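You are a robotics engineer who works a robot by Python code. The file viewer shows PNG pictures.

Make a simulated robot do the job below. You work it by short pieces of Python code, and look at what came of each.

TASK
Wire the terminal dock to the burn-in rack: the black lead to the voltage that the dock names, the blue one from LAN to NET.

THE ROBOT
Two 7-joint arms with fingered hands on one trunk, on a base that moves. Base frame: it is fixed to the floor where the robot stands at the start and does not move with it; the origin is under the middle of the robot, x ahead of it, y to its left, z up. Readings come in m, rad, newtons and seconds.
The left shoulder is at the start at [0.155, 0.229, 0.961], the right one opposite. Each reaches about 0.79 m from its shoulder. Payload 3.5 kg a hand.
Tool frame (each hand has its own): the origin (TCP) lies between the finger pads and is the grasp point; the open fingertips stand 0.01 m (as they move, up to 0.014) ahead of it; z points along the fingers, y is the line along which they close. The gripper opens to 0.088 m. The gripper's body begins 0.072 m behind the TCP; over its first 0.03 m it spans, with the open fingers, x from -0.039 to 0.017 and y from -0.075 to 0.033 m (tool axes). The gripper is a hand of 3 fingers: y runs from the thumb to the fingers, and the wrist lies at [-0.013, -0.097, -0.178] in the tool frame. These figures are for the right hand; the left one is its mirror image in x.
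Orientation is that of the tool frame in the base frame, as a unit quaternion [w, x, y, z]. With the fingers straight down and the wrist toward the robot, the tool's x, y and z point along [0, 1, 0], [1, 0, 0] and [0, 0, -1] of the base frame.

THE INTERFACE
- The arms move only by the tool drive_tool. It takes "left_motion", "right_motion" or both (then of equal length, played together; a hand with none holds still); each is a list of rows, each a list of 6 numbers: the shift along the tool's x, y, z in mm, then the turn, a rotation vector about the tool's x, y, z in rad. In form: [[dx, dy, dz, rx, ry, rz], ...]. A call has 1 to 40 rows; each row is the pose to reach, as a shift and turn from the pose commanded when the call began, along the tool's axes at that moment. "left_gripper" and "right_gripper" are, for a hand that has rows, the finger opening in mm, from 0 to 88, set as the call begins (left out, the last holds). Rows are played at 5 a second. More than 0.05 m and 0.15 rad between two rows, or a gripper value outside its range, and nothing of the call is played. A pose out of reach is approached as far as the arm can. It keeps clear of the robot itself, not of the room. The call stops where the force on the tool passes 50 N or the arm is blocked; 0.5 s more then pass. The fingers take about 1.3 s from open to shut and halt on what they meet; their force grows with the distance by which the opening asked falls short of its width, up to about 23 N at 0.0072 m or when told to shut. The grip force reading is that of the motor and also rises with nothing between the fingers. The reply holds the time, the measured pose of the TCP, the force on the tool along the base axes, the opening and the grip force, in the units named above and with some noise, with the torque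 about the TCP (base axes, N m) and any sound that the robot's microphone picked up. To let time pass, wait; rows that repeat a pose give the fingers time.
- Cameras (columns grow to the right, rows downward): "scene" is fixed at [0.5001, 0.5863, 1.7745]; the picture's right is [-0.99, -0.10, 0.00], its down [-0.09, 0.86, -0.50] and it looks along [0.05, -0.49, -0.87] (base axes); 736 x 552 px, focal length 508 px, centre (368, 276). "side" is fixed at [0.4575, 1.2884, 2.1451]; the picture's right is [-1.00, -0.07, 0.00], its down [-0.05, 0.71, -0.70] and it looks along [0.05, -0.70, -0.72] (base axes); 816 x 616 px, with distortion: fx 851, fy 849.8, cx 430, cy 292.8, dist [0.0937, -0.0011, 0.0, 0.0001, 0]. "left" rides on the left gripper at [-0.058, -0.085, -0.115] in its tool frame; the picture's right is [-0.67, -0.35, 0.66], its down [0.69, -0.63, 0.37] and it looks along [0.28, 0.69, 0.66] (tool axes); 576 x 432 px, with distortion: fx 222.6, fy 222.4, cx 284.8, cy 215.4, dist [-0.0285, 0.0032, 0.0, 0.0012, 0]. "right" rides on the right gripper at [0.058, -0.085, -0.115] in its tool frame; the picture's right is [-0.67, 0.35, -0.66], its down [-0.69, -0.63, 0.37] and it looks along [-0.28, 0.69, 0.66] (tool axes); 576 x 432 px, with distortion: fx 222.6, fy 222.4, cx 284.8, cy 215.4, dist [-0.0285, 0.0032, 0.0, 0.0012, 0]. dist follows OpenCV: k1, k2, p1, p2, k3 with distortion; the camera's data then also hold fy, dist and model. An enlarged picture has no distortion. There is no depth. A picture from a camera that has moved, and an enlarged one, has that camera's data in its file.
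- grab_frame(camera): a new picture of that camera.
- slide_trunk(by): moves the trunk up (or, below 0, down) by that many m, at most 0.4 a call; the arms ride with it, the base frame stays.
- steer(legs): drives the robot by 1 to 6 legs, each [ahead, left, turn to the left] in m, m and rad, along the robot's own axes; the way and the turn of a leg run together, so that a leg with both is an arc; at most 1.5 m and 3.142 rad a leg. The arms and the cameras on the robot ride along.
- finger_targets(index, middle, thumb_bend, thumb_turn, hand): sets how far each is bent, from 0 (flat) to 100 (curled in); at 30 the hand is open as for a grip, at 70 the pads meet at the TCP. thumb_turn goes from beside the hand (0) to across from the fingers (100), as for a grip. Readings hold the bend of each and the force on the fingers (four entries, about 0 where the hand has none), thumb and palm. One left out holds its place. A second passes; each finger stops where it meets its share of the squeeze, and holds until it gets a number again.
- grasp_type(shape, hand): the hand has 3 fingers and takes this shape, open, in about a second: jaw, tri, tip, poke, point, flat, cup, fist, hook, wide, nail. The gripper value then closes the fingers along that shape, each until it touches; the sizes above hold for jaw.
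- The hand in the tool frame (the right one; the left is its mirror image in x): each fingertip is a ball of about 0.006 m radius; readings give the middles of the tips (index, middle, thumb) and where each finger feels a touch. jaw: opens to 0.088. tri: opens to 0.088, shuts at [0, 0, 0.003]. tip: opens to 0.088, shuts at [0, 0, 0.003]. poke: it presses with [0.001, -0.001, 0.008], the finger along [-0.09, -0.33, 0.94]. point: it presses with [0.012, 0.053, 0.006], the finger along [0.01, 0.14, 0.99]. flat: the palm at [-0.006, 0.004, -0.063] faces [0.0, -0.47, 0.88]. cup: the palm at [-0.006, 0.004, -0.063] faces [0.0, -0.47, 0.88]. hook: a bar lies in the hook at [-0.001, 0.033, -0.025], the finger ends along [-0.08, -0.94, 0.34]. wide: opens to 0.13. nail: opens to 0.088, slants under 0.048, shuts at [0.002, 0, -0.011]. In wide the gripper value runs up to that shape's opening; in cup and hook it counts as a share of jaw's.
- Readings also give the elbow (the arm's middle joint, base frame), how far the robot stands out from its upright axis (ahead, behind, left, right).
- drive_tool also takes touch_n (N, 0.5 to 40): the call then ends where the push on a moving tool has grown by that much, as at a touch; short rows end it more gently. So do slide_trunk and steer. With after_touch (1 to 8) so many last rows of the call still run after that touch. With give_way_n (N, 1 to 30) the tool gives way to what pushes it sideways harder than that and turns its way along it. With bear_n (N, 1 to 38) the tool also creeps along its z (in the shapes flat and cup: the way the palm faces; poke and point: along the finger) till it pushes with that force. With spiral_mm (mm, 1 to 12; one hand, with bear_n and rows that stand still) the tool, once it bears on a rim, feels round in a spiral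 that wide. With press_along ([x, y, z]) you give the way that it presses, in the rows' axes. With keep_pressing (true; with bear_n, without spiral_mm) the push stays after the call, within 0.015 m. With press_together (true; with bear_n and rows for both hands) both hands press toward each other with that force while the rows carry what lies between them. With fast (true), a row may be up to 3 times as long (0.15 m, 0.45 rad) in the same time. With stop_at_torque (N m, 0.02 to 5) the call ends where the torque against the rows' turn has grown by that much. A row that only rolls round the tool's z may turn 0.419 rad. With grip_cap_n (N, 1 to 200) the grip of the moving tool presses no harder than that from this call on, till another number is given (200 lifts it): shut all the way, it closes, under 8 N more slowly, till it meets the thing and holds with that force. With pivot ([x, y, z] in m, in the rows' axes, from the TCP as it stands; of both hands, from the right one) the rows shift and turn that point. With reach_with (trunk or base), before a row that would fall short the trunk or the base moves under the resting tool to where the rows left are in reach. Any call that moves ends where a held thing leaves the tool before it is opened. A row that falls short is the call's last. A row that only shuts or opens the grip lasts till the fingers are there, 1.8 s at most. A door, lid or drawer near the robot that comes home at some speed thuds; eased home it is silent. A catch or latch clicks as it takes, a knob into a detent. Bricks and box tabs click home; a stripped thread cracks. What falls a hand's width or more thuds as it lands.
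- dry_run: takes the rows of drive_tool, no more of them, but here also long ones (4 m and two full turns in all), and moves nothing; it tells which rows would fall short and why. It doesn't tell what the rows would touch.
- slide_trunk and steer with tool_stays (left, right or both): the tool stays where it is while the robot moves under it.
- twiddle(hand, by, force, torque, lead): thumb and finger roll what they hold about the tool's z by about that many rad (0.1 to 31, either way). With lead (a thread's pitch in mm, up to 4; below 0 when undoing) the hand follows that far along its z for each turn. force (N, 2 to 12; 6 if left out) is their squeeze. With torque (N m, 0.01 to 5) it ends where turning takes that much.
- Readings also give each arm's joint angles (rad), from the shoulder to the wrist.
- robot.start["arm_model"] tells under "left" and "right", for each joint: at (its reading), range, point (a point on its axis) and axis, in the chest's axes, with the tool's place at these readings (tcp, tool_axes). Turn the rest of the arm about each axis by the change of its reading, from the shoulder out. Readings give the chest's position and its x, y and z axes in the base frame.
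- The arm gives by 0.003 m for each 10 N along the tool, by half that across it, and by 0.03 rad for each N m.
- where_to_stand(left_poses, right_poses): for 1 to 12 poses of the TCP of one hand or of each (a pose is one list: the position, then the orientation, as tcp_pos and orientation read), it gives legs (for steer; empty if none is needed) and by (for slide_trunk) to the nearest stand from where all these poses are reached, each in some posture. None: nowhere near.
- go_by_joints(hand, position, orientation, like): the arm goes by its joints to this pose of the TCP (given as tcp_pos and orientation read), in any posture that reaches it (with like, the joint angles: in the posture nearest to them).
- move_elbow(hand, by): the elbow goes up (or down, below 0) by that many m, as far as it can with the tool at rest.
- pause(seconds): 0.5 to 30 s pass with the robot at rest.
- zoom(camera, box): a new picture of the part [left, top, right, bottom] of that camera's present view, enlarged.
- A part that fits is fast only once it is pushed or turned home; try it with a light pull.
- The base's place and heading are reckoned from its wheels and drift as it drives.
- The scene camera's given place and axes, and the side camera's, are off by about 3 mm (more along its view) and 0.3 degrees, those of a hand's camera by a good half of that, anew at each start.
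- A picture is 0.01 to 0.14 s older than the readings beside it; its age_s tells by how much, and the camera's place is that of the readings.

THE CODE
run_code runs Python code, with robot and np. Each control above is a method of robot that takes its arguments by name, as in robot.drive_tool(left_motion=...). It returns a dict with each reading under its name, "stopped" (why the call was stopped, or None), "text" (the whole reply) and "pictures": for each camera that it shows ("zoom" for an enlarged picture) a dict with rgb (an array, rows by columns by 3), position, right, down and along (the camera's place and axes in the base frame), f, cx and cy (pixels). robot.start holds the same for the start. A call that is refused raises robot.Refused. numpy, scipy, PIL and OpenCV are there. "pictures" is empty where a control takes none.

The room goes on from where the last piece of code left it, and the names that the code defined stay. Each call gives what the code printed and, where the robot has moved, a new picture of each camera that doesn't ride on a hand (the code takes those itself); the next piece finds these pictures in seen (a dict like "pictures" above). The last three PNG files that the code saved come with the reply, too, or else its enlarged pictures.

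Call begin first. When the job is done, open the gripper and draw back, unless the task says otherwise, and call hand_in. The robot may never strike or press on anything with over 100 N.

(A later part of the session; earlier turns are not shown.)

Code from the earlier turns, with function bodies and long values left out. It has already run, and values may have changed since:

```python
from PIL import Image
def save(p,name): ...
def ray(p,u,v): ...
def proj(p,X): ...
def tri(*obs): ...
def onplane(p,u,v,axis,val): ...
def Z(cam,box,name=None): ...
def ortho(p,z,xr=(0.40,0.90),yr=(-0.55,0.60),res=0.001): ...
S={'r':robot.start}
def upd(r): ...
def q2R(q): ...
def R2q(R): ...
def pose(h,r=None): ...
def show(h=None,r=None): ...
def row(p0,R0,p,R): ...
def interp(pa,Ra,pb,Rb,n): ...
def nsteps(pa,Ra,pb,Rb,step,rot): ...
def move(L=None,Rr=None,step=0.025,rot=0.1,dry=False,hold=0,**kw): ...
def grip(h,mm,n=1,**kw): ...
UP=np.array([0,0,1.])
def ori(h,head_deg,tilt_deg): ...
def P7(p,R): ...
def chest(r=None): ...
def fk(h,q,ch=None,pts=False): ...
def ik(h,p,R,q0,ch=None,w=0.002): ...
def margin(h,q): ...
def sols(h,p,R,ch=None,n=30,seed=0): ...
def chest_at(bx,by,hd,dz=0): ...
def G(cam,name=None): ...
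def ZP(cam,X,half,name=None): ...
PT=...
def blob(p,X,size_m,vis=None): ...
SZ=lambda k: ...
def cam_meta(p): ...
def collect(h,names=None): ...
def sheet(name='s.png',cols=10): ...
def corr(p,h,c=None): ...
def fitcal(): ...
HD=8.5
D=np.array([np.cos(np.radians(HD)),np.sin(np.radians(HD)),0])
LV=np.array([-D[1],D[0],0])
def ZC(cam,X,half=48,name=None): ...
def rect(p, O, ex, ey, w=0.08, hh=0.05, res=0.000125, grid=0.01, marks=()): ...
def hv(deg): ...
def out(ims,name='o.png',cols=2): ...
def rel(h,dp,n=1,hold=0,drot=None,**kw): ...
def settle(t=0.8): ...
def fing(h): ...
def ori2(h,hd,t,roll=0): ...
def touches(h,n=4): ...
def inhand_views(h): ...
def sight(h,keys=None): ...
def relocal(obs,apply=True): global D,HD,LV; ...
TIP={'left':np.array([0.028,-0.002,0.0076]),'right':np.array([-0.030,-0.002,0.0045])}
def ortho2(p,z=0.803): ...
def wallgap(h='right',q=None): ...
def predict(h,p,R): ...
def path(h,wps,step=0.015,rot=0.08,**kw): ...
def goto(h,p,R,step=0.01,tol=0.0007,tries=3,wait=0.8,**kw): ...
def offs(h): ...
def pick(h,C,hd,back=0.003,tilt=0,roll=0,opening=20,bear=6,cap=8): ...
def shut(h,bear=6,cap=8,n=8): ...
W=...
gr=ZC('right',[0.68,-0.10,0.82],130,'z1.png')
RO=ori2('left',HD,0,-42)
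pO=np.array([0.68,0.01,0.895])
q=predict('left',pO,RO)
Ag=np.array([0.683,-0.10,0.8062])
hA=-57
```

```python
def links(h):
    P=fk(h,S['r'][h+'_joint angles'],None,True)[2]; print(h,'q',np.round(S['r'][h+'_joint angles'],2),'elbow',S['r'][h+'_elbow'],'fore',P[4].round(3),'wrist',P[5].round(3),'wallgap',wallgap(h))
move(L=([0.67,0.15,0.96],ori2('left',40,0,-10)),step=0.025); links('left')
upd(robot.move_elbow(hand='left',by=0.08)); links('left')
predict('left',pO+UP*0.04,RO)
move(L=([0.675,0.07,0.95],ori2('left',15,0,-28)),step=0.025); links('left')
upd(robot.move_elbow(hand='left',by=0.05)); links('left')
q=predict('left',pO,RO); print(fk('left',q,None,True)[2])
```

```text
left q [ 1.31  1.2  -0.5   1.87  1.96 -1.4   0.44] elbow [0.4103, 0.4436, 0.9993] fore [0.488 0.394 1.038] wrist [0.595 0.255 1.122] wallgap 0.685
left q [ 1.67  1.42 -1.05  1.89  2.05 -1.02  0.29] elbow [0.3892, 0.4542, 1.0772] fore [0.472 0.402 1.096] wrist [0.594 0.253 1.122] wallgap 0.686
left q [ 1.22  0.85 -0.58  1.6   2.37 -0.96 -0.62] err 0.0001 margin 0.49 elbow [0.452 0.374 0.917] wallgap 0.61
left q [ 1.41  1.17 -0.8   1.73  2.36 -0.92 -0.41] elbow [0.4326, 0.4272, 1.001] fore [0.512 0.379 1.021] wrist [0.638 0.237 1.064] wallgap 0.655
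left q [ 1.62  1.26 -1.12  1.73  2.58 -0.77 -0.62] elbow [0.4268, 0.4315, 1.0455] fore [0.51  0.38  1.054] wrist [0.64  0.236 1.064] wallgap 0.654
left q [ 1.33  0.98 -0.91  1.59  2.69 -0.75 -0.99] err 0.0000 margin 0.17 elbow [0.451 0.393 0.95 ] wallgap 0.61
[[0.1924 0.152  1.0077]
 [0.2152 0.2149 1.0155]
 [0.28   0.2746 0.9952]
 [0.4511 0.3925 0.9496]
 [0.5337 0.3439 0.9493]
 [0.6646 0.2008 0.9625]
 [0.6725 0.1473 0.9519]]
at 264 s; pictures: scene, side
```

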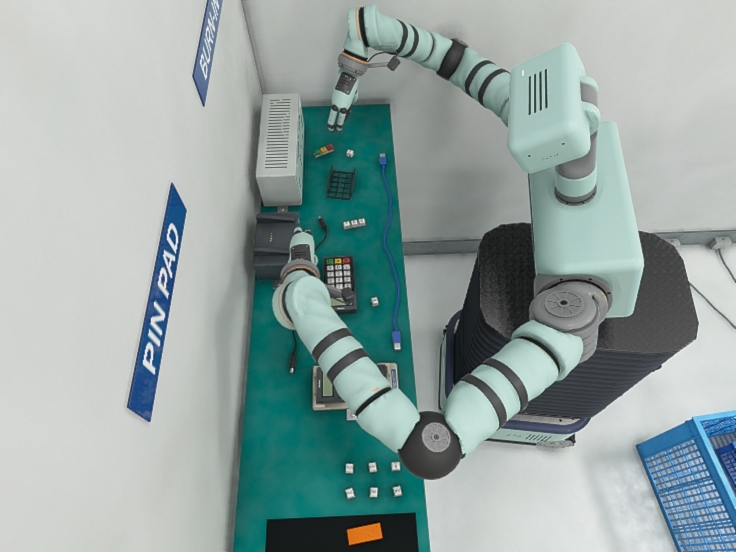

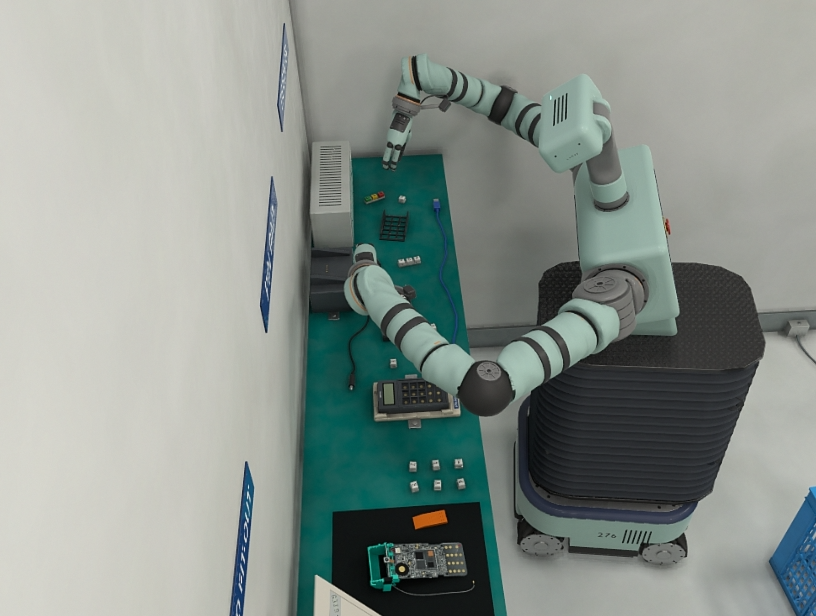

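```python
pO=np.array([0.678,0.04,0.895])
move(L=(pO,RO),step=0.015,left_gripper=5); links('left')
RA=ori2('right',hA,0,2)
move(Rr=([0.675,-0.13,0.92],RA),step=0.02,right_gripper=18); links('right')
upd(robot.move_elbow(hand='right',by=0.04)); links('right')
move(Rr=([0.68,-0.115,0.87],RA),step=0.012); settle(1.2); links('right'); show()
pa=ZC('right',Ag,70,'z1.png')
ol=ZC('left',PT['r9']-D*0.015,48,'z2.png')
out([rect(pa,Ag,hv(hA),hv(hA+90),w=0.12,hh=0.14,res=0.0002),rect(pa,Ag,D,LV,w=0.12,hh=0.14,res=0.0002)])
```

```text
left q [ 1.23  1.02 -0.79  1.62  2.66 -0.84 -0.94] elbow [0.4339, 0.4111, 0.9398] fore [0.518 0.366 0.943] wrist [0.657 0.232 0.966] wallgap 0.642
right q [ 1.46  0.96 -0.67  1.86  1.76 -1.78  1.08] elbow [0.4687, -0.418, 0.9874] fore [ 0.529 -0.353  1.024] wrist [ 0.6   -0.191  1.104] wallgap 0.08
right q [ 1.6   1.07 -0.89  1.86  1.77 -1.57  1.04] elbow [0.4616, -0.4318, 1.0291] fore [ 0.524 -0.362  1.055] wrist [ 0.6   -0.19   1.105] wallgap 0.069
right q [ 1.52  1.   -0.93  1.86  1.62 -1.49  1.05] elbow [0.4657, -0.4229, 0.9984] fore [ 0.53  -0.35   1.016] wrist [ 0.606 -0.175  1.054] wallgap 0.077
left p [0.6767 0.0417 0.8938] x [ 0.989  0.146 -0.003] y [ 0.111 -0.737  0.667] F [0.4, -0.4, 0.2] gap 0.0062 gf 0.1 ff [0.0, 0.1, 0.0, 0.0, 0.0, 0.0]
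right p [ 0.681  -0.1146  0.87  ] x [-0.543  0.84   0.001] y [ 0.839  0.542 -0.032] F [0.4, 1.6, -0.9] gap 0.0179 gf 0.0 ff [0.0, 0.0, 0.0, 0.1, 0.1, 0.0]
at 271 s; pictures: scene, side, z1.png, z2.png, o.png
```

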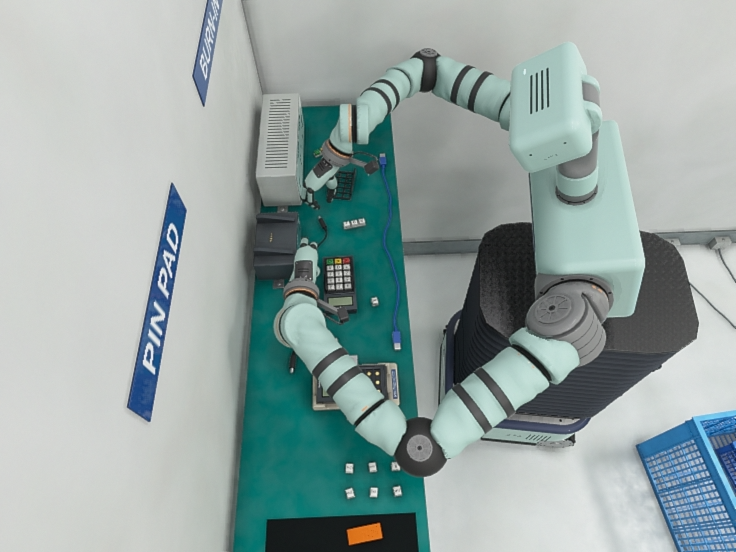

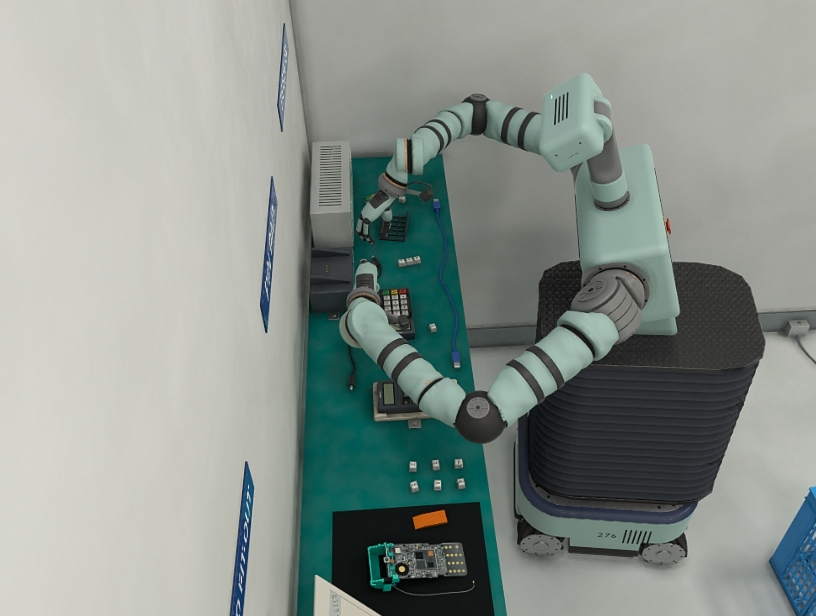

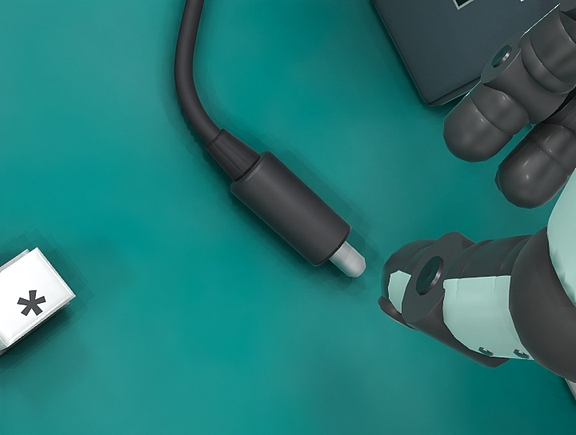

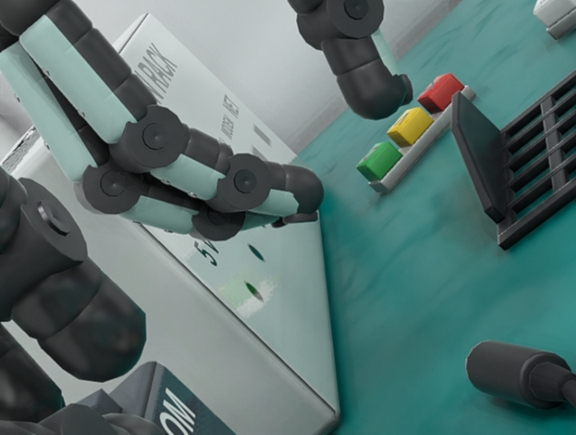

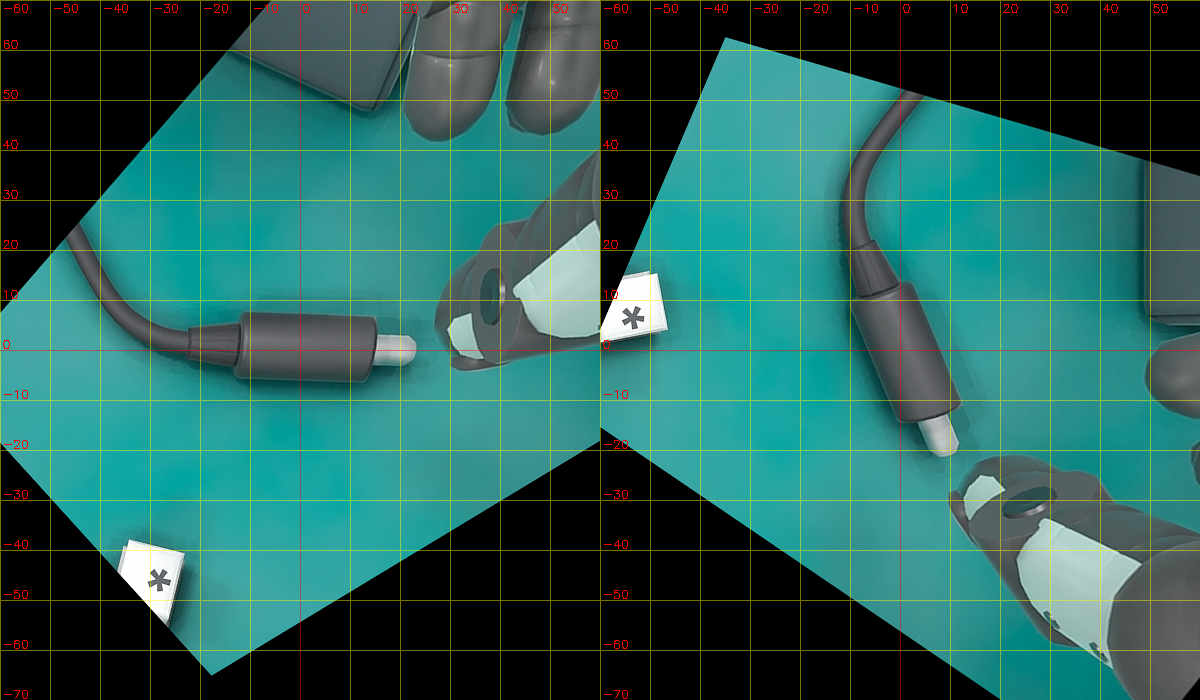

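```python
Ac=Ag+hv(hA)*0.001+hv(hA+90)*0.0005; hA=-58.5
RA=ori2('right',hA,3,3); gA=Ac-hv(hA)*0.004-RA[:,1]*0.0005
move(Rr=([gA[0]-0.002,gA[1]-0.001,0.845],RA),step=0.006,touch_n=2); settle(0.8); show('right')
move(Rr=([gA[0],gA[1],0.826],RA),step=0.004,touch_n=2); settle(0.8); show('right')
move(Rr=([gA[0],gA[1],0.8155],RA),step=0.003,touch_n=2); settle(0.8); show('right'); fing('right'); print(gA)
pa=ZC('right',Ac,60,'z1.png'); ol=ZC('left',Ac+UP*0.02+D*0.02,60,'z2.png')
out([rect(pa,Ac,hv(hA),hv(hA+90))],cols=1)
```

```text
right p [ 0.678  -0.0961  0.846 ] x [-0.524  0.85  -0.053] y [ 0.852  0.521 -0.057] F [-0.1, -0.5, 0.3] gap 0.0179 gf 0.1 ff [0.0, 0.1, 0.0, 0.0, 0.1, 0.0]
right p [ 0.6818 -0.0995  0.8233] x [-0.525  0.849 -0.055] y [ 0.851  0.522 -0.054] F [-1.1, 0.0, 0.1] gap 0.0179 gf 0.1 ff [0.0, 0.1, 0.0, 0.0, 0.0, 0.0]
right p [ 0.6815 -0.0971  0.8162] x [-0.525  0.849 -0.055] y [ 0.851  0.522 -0.054] F [-0.6, 0.8, 0.2] gap 0.0179 gf 0.1 ff [0.1, 0.0, 0.0, 0.0, 0.0, 0.1]
  tips [[0.0048, 0.0144, 0.0028], [-0.0086, 0.0149, 0.0029], [0.0002, -0.0162, 0.0038]] gap 0.0179 gf 0.1 ff [0.1, 0.0, 0.0, 0.0, 0.0, 0.1] meanF [-0.1, -0.02, 0.23]
[ 0.6814 -0.0974  0.8062]
at 277 s; pictures: scene, side, z1.png, z2.png, o.png
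```

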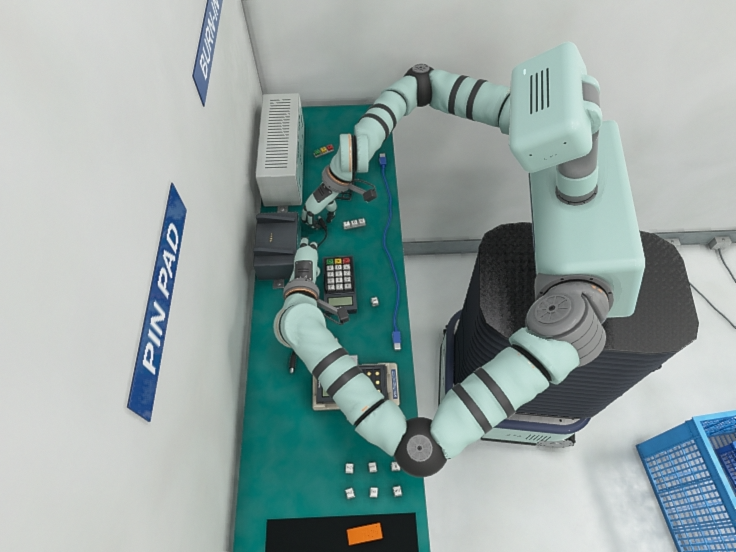

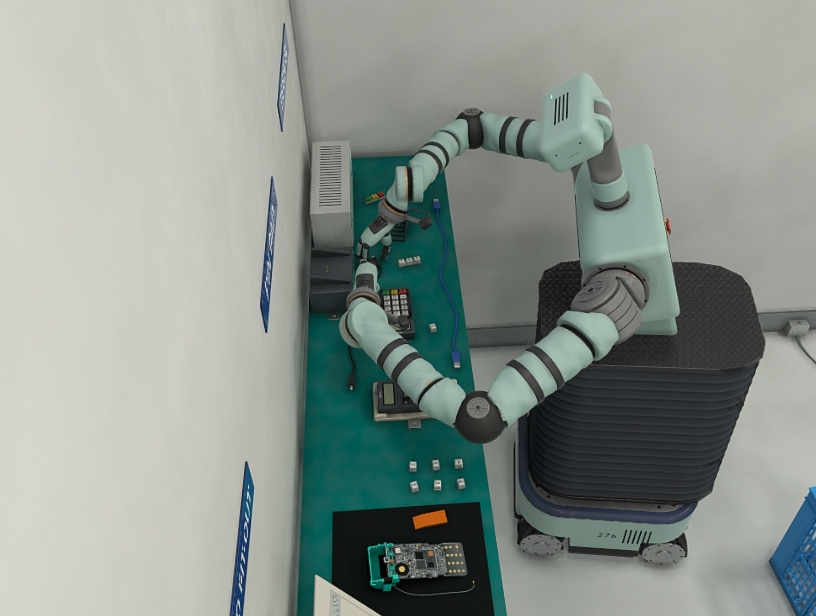

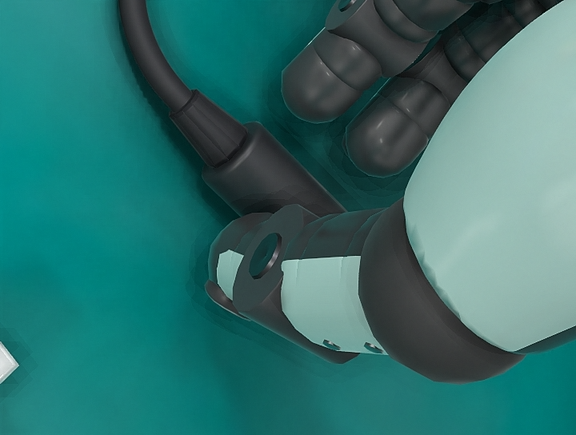

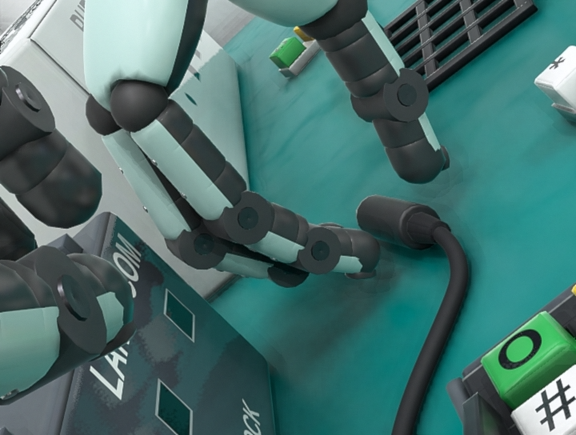

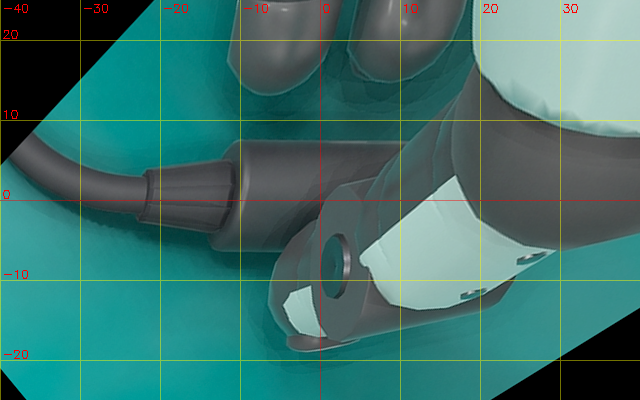

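```python
r=upd(robot.drive_tool(right_motion=[[0]*6]*12,bear_n=6)); show('right'); fing('right')
shut('right')
t_grip=S['r']['time']
RR=ori2('right',HD,3,3)
TIP['right']=np.array([-0.0268,-0.001,0.0055])
tr=PT['r9']-D*0.007-RR@TIP['right']
p,_=pose('right')
rel('right',UP*0.012-D*0.002,2); offs('right')
if S['r']['right_finger_force']>6 and S['r'].get('right_touch') is not None:
    path('right',[(p+UP*0.04-D*0.004,None),([0.695,-0.17,0.856],ori2('right',-20,3,3)),(tr-D*0.006+UP*0.004,RR),(tr,RR)],step=0.018,rot=0.11)
    settle(0.8); show('right'); offs('right'); print(tr, S['r']['time']-t_grip); links('right')
def views(k,hobs,extra=None):
    X=PT[k]; a2=ZC(hobs,X-D*0.012,48); a3=ZC('scene',X-D*0.012,61)
    ims=[rect(a2,X,D,UP,w=0.08,hh=0.05,res=0.0001,grid=0.005),rect(a3,X,D,LV,w=0.08,hh=0.05,res=0.0001,grid=0.005)]
    if extra:
        a1=ZC(extra,X-D*0.03,60); ims.append(rect(a1,X-D*0.02,D,LV,w=0.08,hh=0.05,res=0.0001,grid=0.005)); print('own',(a1['position']-X)@np.stack([D,LV,UP],1))
    out(ims,cols=1)
    for a in(a2,a3): print((a['position']-X)@np.stack([D,LV,UP],1))
views('r9','left','right')
```

```text
right p [ 0.6818 -0.0979  0.8106] x [-0.523  0.85  -0.054] y [ 0.852  0.521 -0.048] F [1.3, -1.8, 6.0] gap 0.0179 gf 0.1 ff [6.2, 0.0, 0.0, 0.1, 0.1, 0.1]
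  tips [[0.0048, 0.0144, 0.0028], [-0.0086, 0.0149, 0.0029], [0.0002, -0.0162, 0.0038]] gap 0.0179 gf 0.1 ff [6.2, 0.0, 0.0, 0.1, 0.1, 0.1] meanF [0.24, 0.29, 4.55]
None
right p [ 0.6819 -0.0975  0.8108] x [-0.523  0.851 -0.05 ] y [ 0.852  0.521 -0.052] F [0.0, 1.4, 6.0] gap 0.0035 gf 8.2 ff [8.4, 4.0, 0.1, 0.1, 10.0, 0.0]
  tips [[0.0063, 0.0083, 0.0037], [-0.0092, 0.0106, 0.0029], [0.0, -0.0096, 0.0027]] gap 0.0035 gf 8.2 ff [8.4, 4.0, 0.1, 0.1, 10.0, 0.0] meanF [1.95, 1.1, 5.5]
   [[0.6, -2.4, 1.7], [-0.6, -4.9, 0.6], [-0.3, 3.5, 1.7]] gf 8.2 [8.4, 4.0, 0.1, 0.1, 10.0, 0.0]
   [[-0.8, -2.9, 1.4], [-0.4, -4.8, 1.5], [0.0, 3.3, 1.8]] gf 8.3 [5.3, 3.1, 0.1, 0.1, 8.3, 0.1]
right p [ 0.7177 -0.2197  0.8383] x [-0.989 -0.141 -0.05 ] y [-0.138  0.989 -0.052] F [0.2, 0.1, -0.1] gap 0.0024 gf 8.0 ff [5.1, 3.2, 0.0, 0.0, 7.7, 0.1]
   [[0.3, -5.3, 0.6], [-0.7, -4.9, 1.8], [0.3, 4.6, 2.5]] gf 8.0 [5.1, 3.2, 0.0, 0.0, 7.7, 0.1]
[ 0.7184 -0.2213  0.8405] 5.199999999999989
right q [ 1.42  0.93 -0.74  1.21  2.4  -1.84 -0.61] elbow [0.4668, -0.4157, 0.9718] fore [ 0.562 -0.398  0.982] wrist [ 0.729 -0.308  1.025] wallgap 0.082
own [-0.0958 -0.0775  0.1208]
[-0.0946  0.4049  0.0891]
[-0.132   0.8321  0.9381]
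at 287 s; pictures: scene, side, o.png
```

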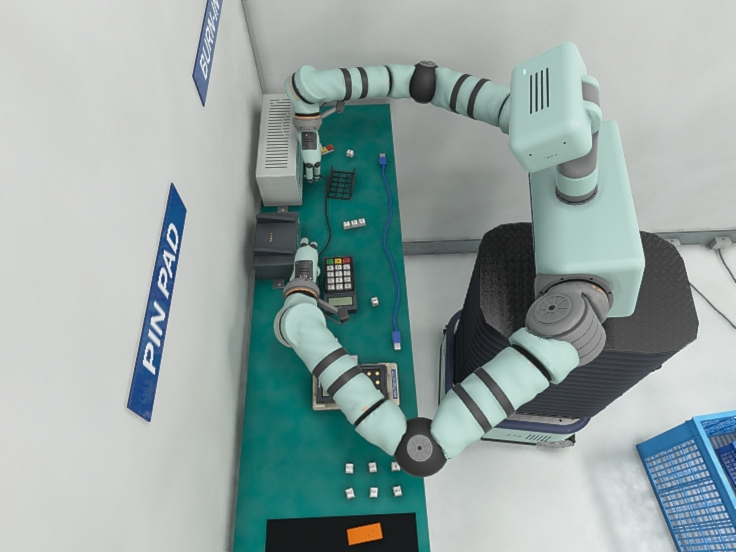

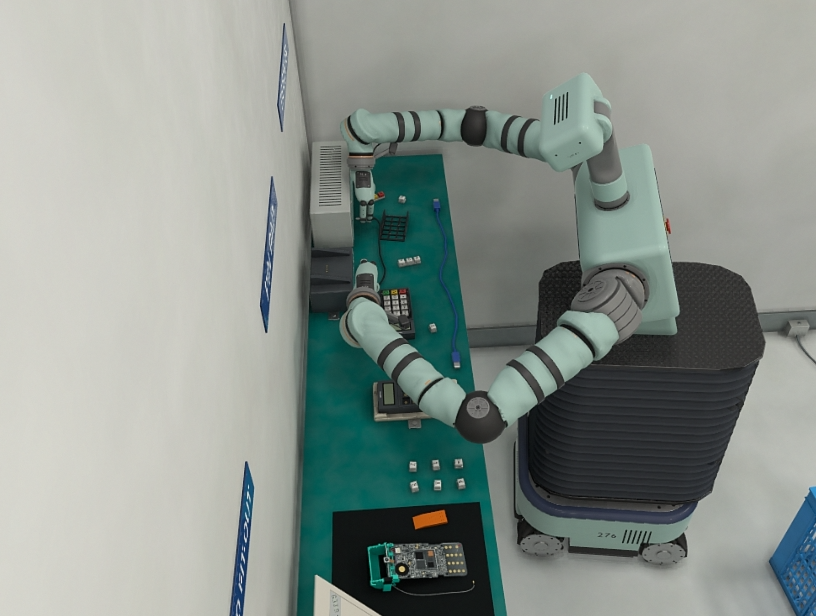

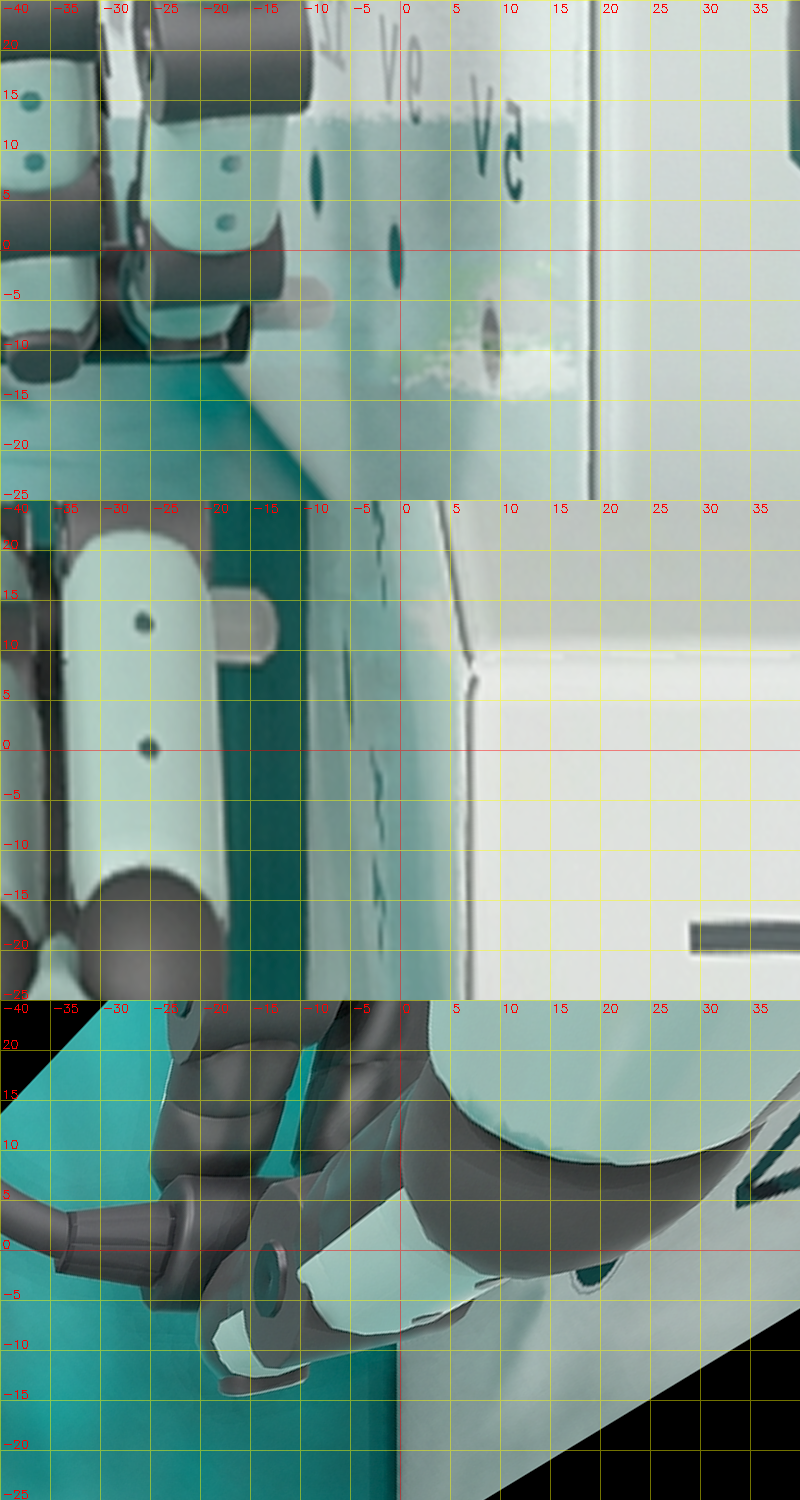

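```python
p0,_=pose('right')
rel('right',UP*0.0042-LV*0.0019+D*0.003,2); settle(0.6); show('right'); offs('right'); print((pose('right')[0]-p0)@np.stack([D,LV,UP],1)*1000, S['r']['time']-t_grip)
views('r9','left')
```

```text
right p [ 0.7218 -0.2213  0.8424] x [-0.989 -0.141 -0.05 ] y [-0.138  0.989 -0.052] F [-0.2, 0.3, 0.5] gap 0.0028 gf 8.0 ff [5.2, 3.1, 0.0, 0.0, 7.6, 0.0]
   [[0.5, -4.5, 0.3], [-1.1, -4.7, 1.2], [0.1, 3.3, 2.2]] gf 8.0 [5.2, 3.1, 0.0, 0.0, 7.6, 0.0]
[ 3.8221 -2.1821  4.1   ] 6.600000000000023
[-0.0946  0.405   0.0891]
[-0.132   0.8321  0.9381]
at 289 s; pictures: scene, side, o.png
```

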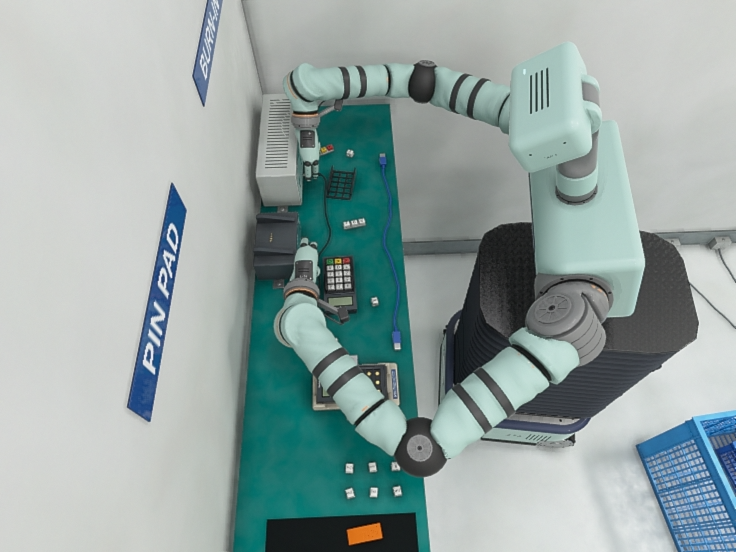

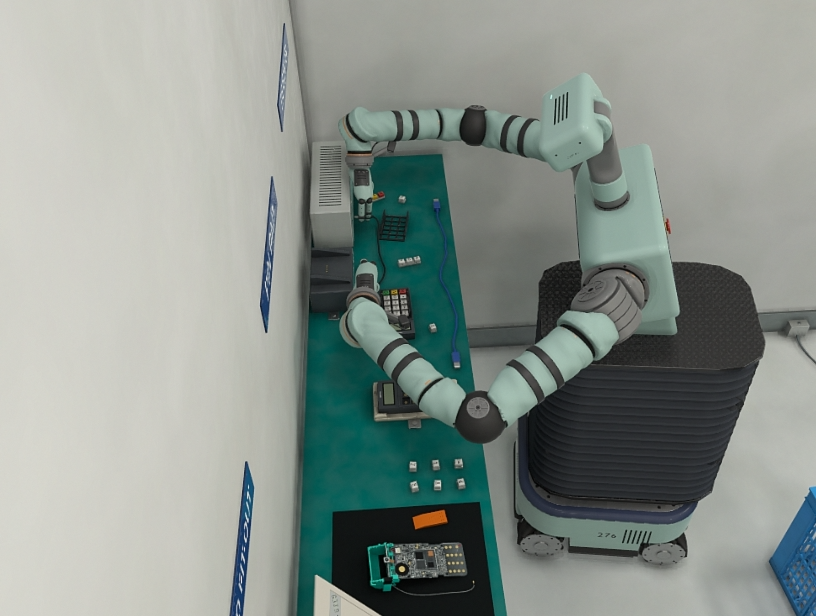

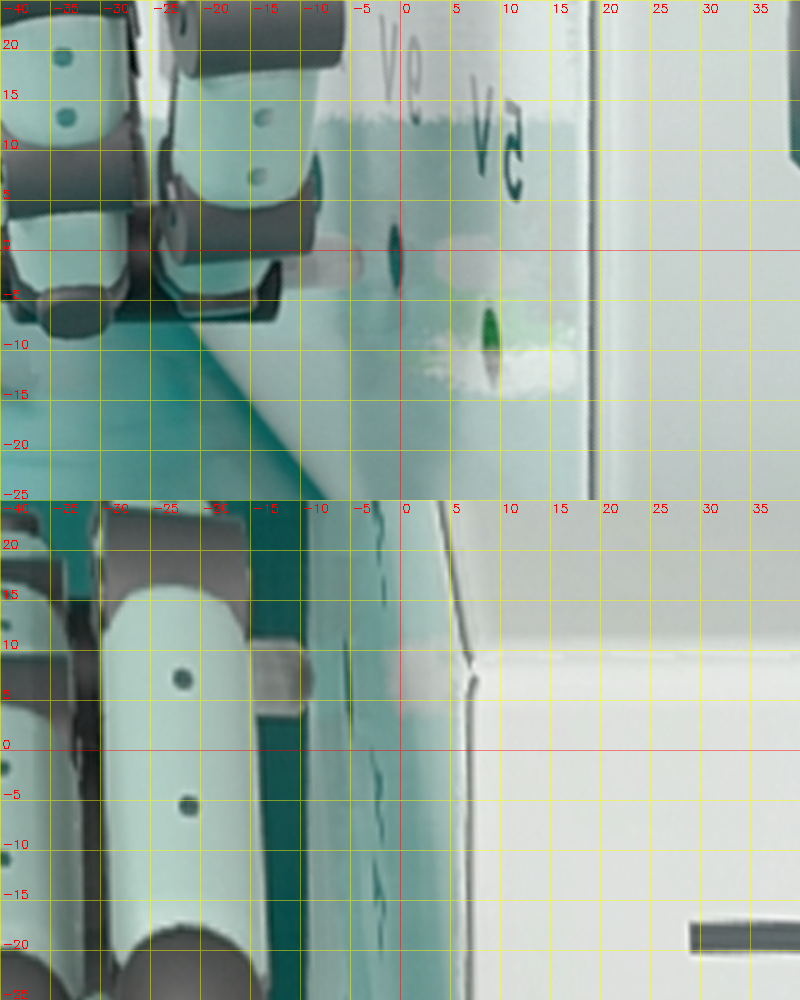

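```python
p0,_=pose('right')
p,R=pose('right')
rows=[[float(v) for v in np.r_[R.T@(D*d+UP*0.4-LV*0.1),0,0,0]] for d in np.linspace(1.2,11.5,9)]
r=upd(robot.drive_tool(right_motion=rows,touch_n=5)); print(r['stopped']); show('right'); offs('right')
print((pose('right')[0]-p0)@np.stack([D,LV,UP],1)*1000, S['r']['time']-t_grip, r['right_moment'])
print(r['text'].split('chest axes')[1])
views('r9','left','right')
```

```text
stopped in row 9 (right hand): the force on the tool changed by as much as was asked; the commanded pose now lies on the row's line, as far along as the tool got
right p [ 0.7286 -0.2208  0.8446] x [-0.989 -0.141 -0.051] y [-0.138  0.989 -0.05 ] F [-3.2, -0.7, 0.1] gap 0.0027 gf 7.7 ff [5.3, 2.8, 0.0, 0.1, 7.3, 0.0]
STOPPED stopped in row 9 (right hand): the force on the tool changed by as much as was asked; the commanded pose now lies on the row's line, as far along as the tool got
   [[-0.1, -3.5, 0.3], [0.0, -3.8, 2.1], [-0.3, 3.9, 3.0]] gf 7.7 [5.3, 2.8, 0.0, 0.1, 7.3, 0.0]
[ 6.8001 -0.4992  2.2   ] 8.900000000000034 [0.0, 0.02, 0.01]
: [[0.9504, 0.002, -0.3109], [-0.0021, 1.0, 0.0], [0.3109, 0.0007, 0.9504]]
stops so far: 2
stopped in row 9 (right hand): the force on the tool changed by as much as was asked; the commanded pose now lies on the row's line, as far along as the tool got
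own [-0.0853 -0.0794  0.1251]
[-0.0941  0.4038  0.0879]
[-0.132   0.8321  0.9381]
at 291 s; pictures: scene, side, o.png
```

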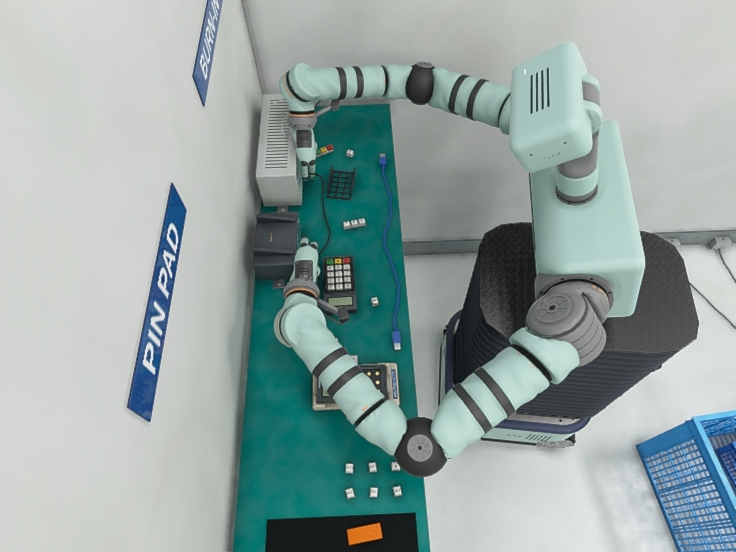

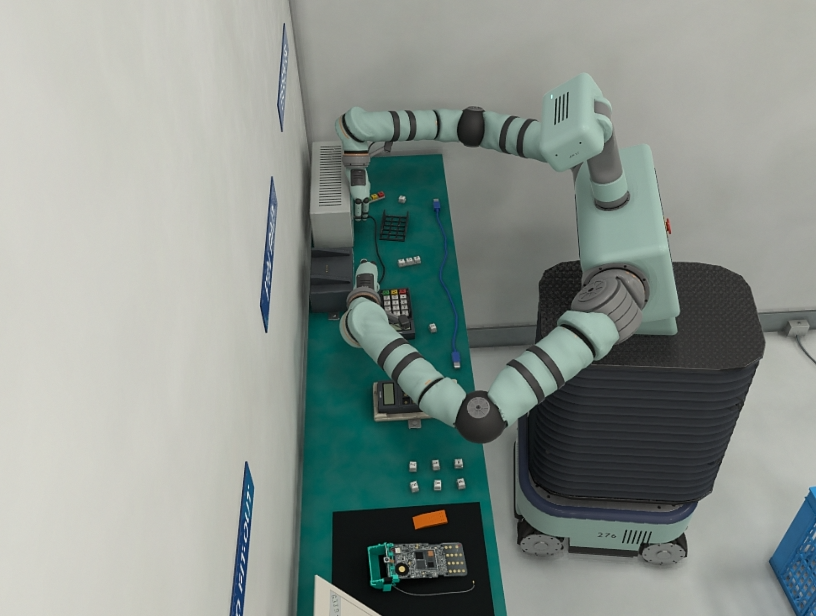

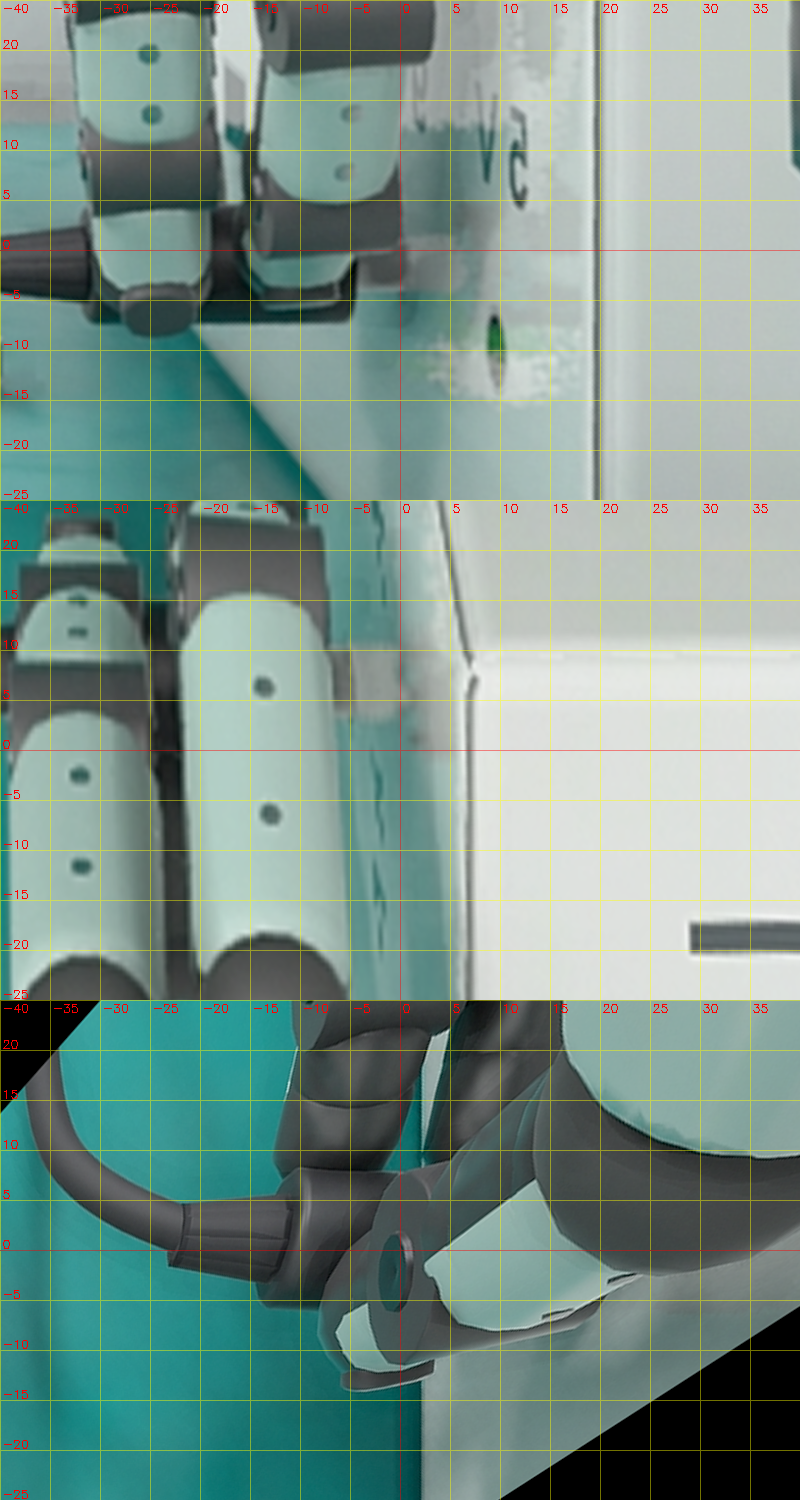

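```python
p0,_=pose('right')
r=rel('right',D*0.006,6,touch_n=8); show('right'); offs('right')
print((pose('right')[0]-p0)@np.stack([D,LV,UP],1)*1000, S['r']['time']-t_grip, r['right_moment'])
print(r['text'].split('chest axes')[1])
views('r9','left','right')
```

```text
right p [ 0.7353 -0.2196  0.8465] x [-0.989 -0.141 -0.05 ] y [-0.138  0.989 -0.052] F [-1.3, -0.2, 2.8] gap 0.0026 gf 5.2 ff [0.0, 0.7, 0.0, 0.0, 0.0, 0.0]
   [None, [0.3, -3.2, 5.3], None] gf 5.2 [0.0, 0.7, 0.0, 0.0, 0.0, 0.0]
[6.8034 0.2079 1.9   ] 10.5 [0.0, 0.03, -0.01]
: [[0.9505, 0.002, -0.3106], [-0.0021, 1.0, 0.0], [0.3106, 0.0007, 0.9505]]
stops so far: 2
own [-0.0795 -0.0802  0.1271]
[-0.0942  0.4038  0.0878]
[-0.132   0.8321  0.9381]
at 293 s; pictures: scene, side, o.png
```

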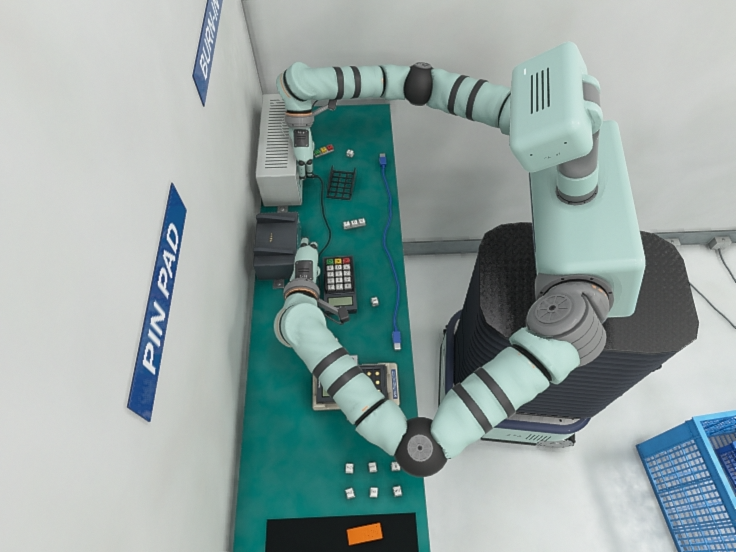

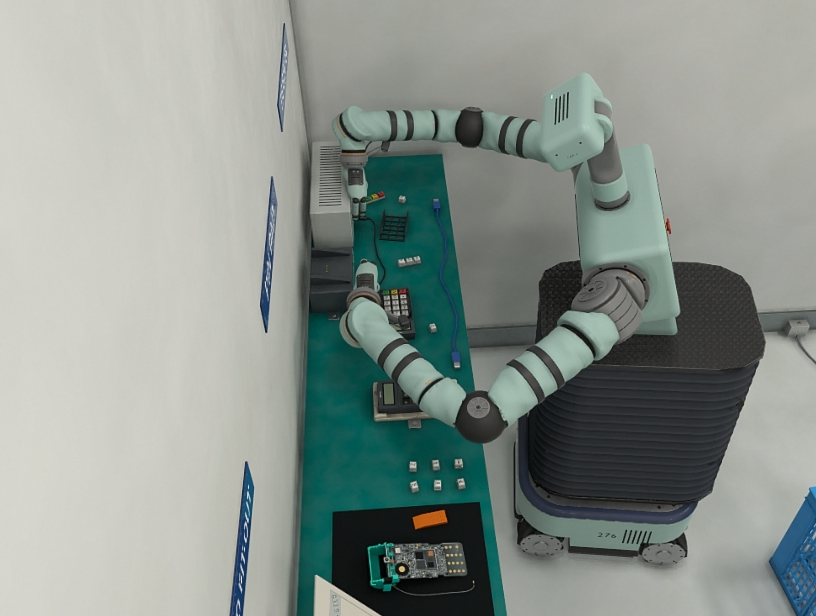

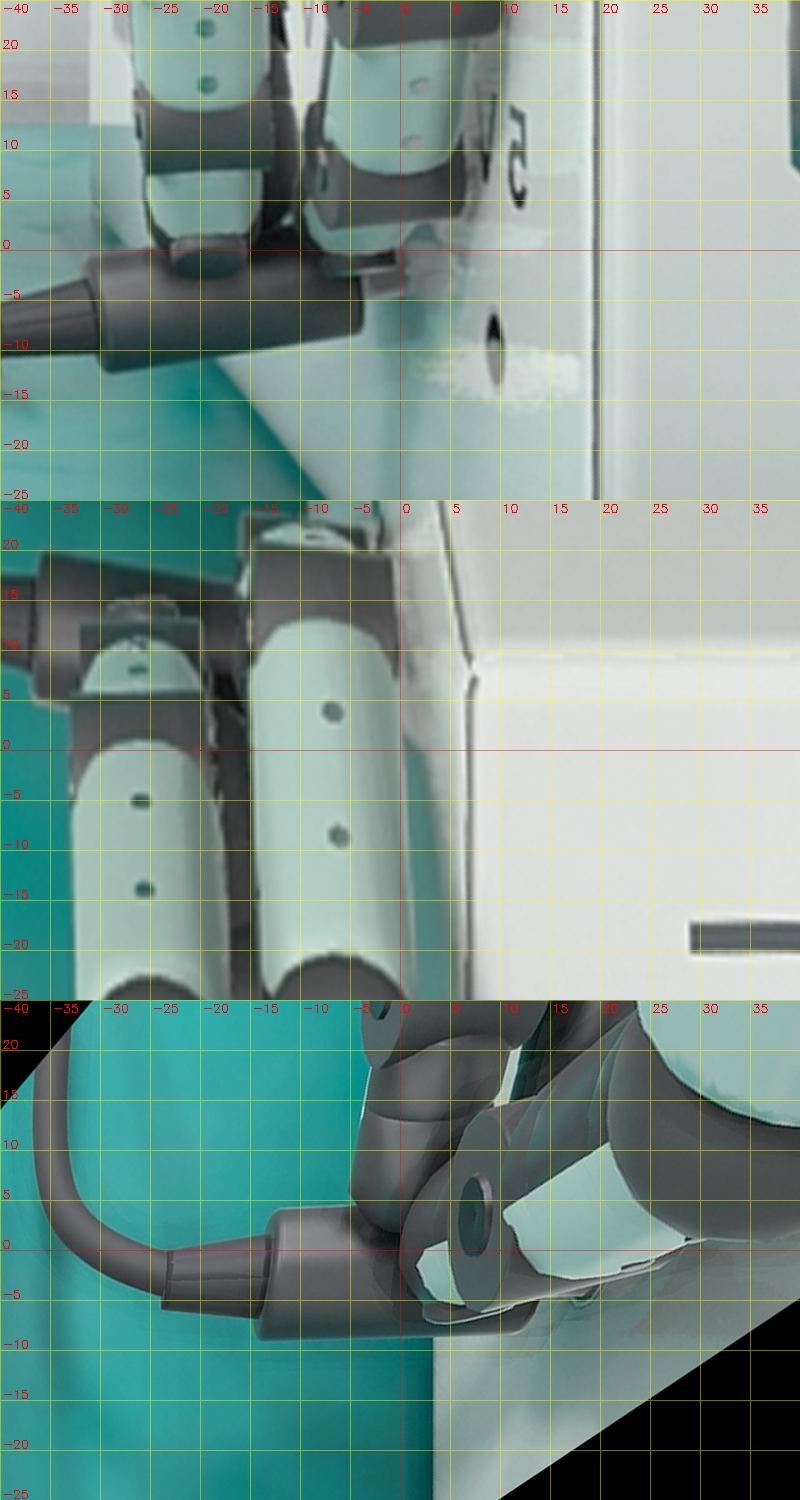

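```python
rel('right',UP*0.010-D*0.002,4); 
grip('right',24,4); show('right')
X=PT['r9']
Rg=ori2('right',HD,15,0); tg=X-D*0.0225+LV*0.0012-UP*0.0012
move(Rr=(tg+UP*0.016,Rg),step=0.006,rot=0.05); settle(0.8); show('right')
views('r9','left')
```

```text
STOPPED: stopped in row 4 (right hand): the held thing left the tool; the commanded pose is now the
right p [ 0.7338 -0.2203  0.8485] x [-0.988 -0.143 -0.051] y [-0.14   0.989 -0.05 ] F [-0.3, -0.3, 0.0] gap 0.0222 gf 0.1 ff [0.0, 0.0, 0.0, 0.0, 0.0, 0.0]
right p [ 0.7313 -0.219   0.8514] x [-0.955 -0.143 -0.259] y [-0.149  0.989  0.003] F [-0.5, -0.4, -0.2] gap 0.0222 gf 0.0 ff [0.0, 0.1, 0.0, 0.0, 0.2, 0.1]
[-0.0939  0.4037  0.0878]
[-0.132   0.8321  0.9381]
at 298 s; pictures: scene, side, o.png
```

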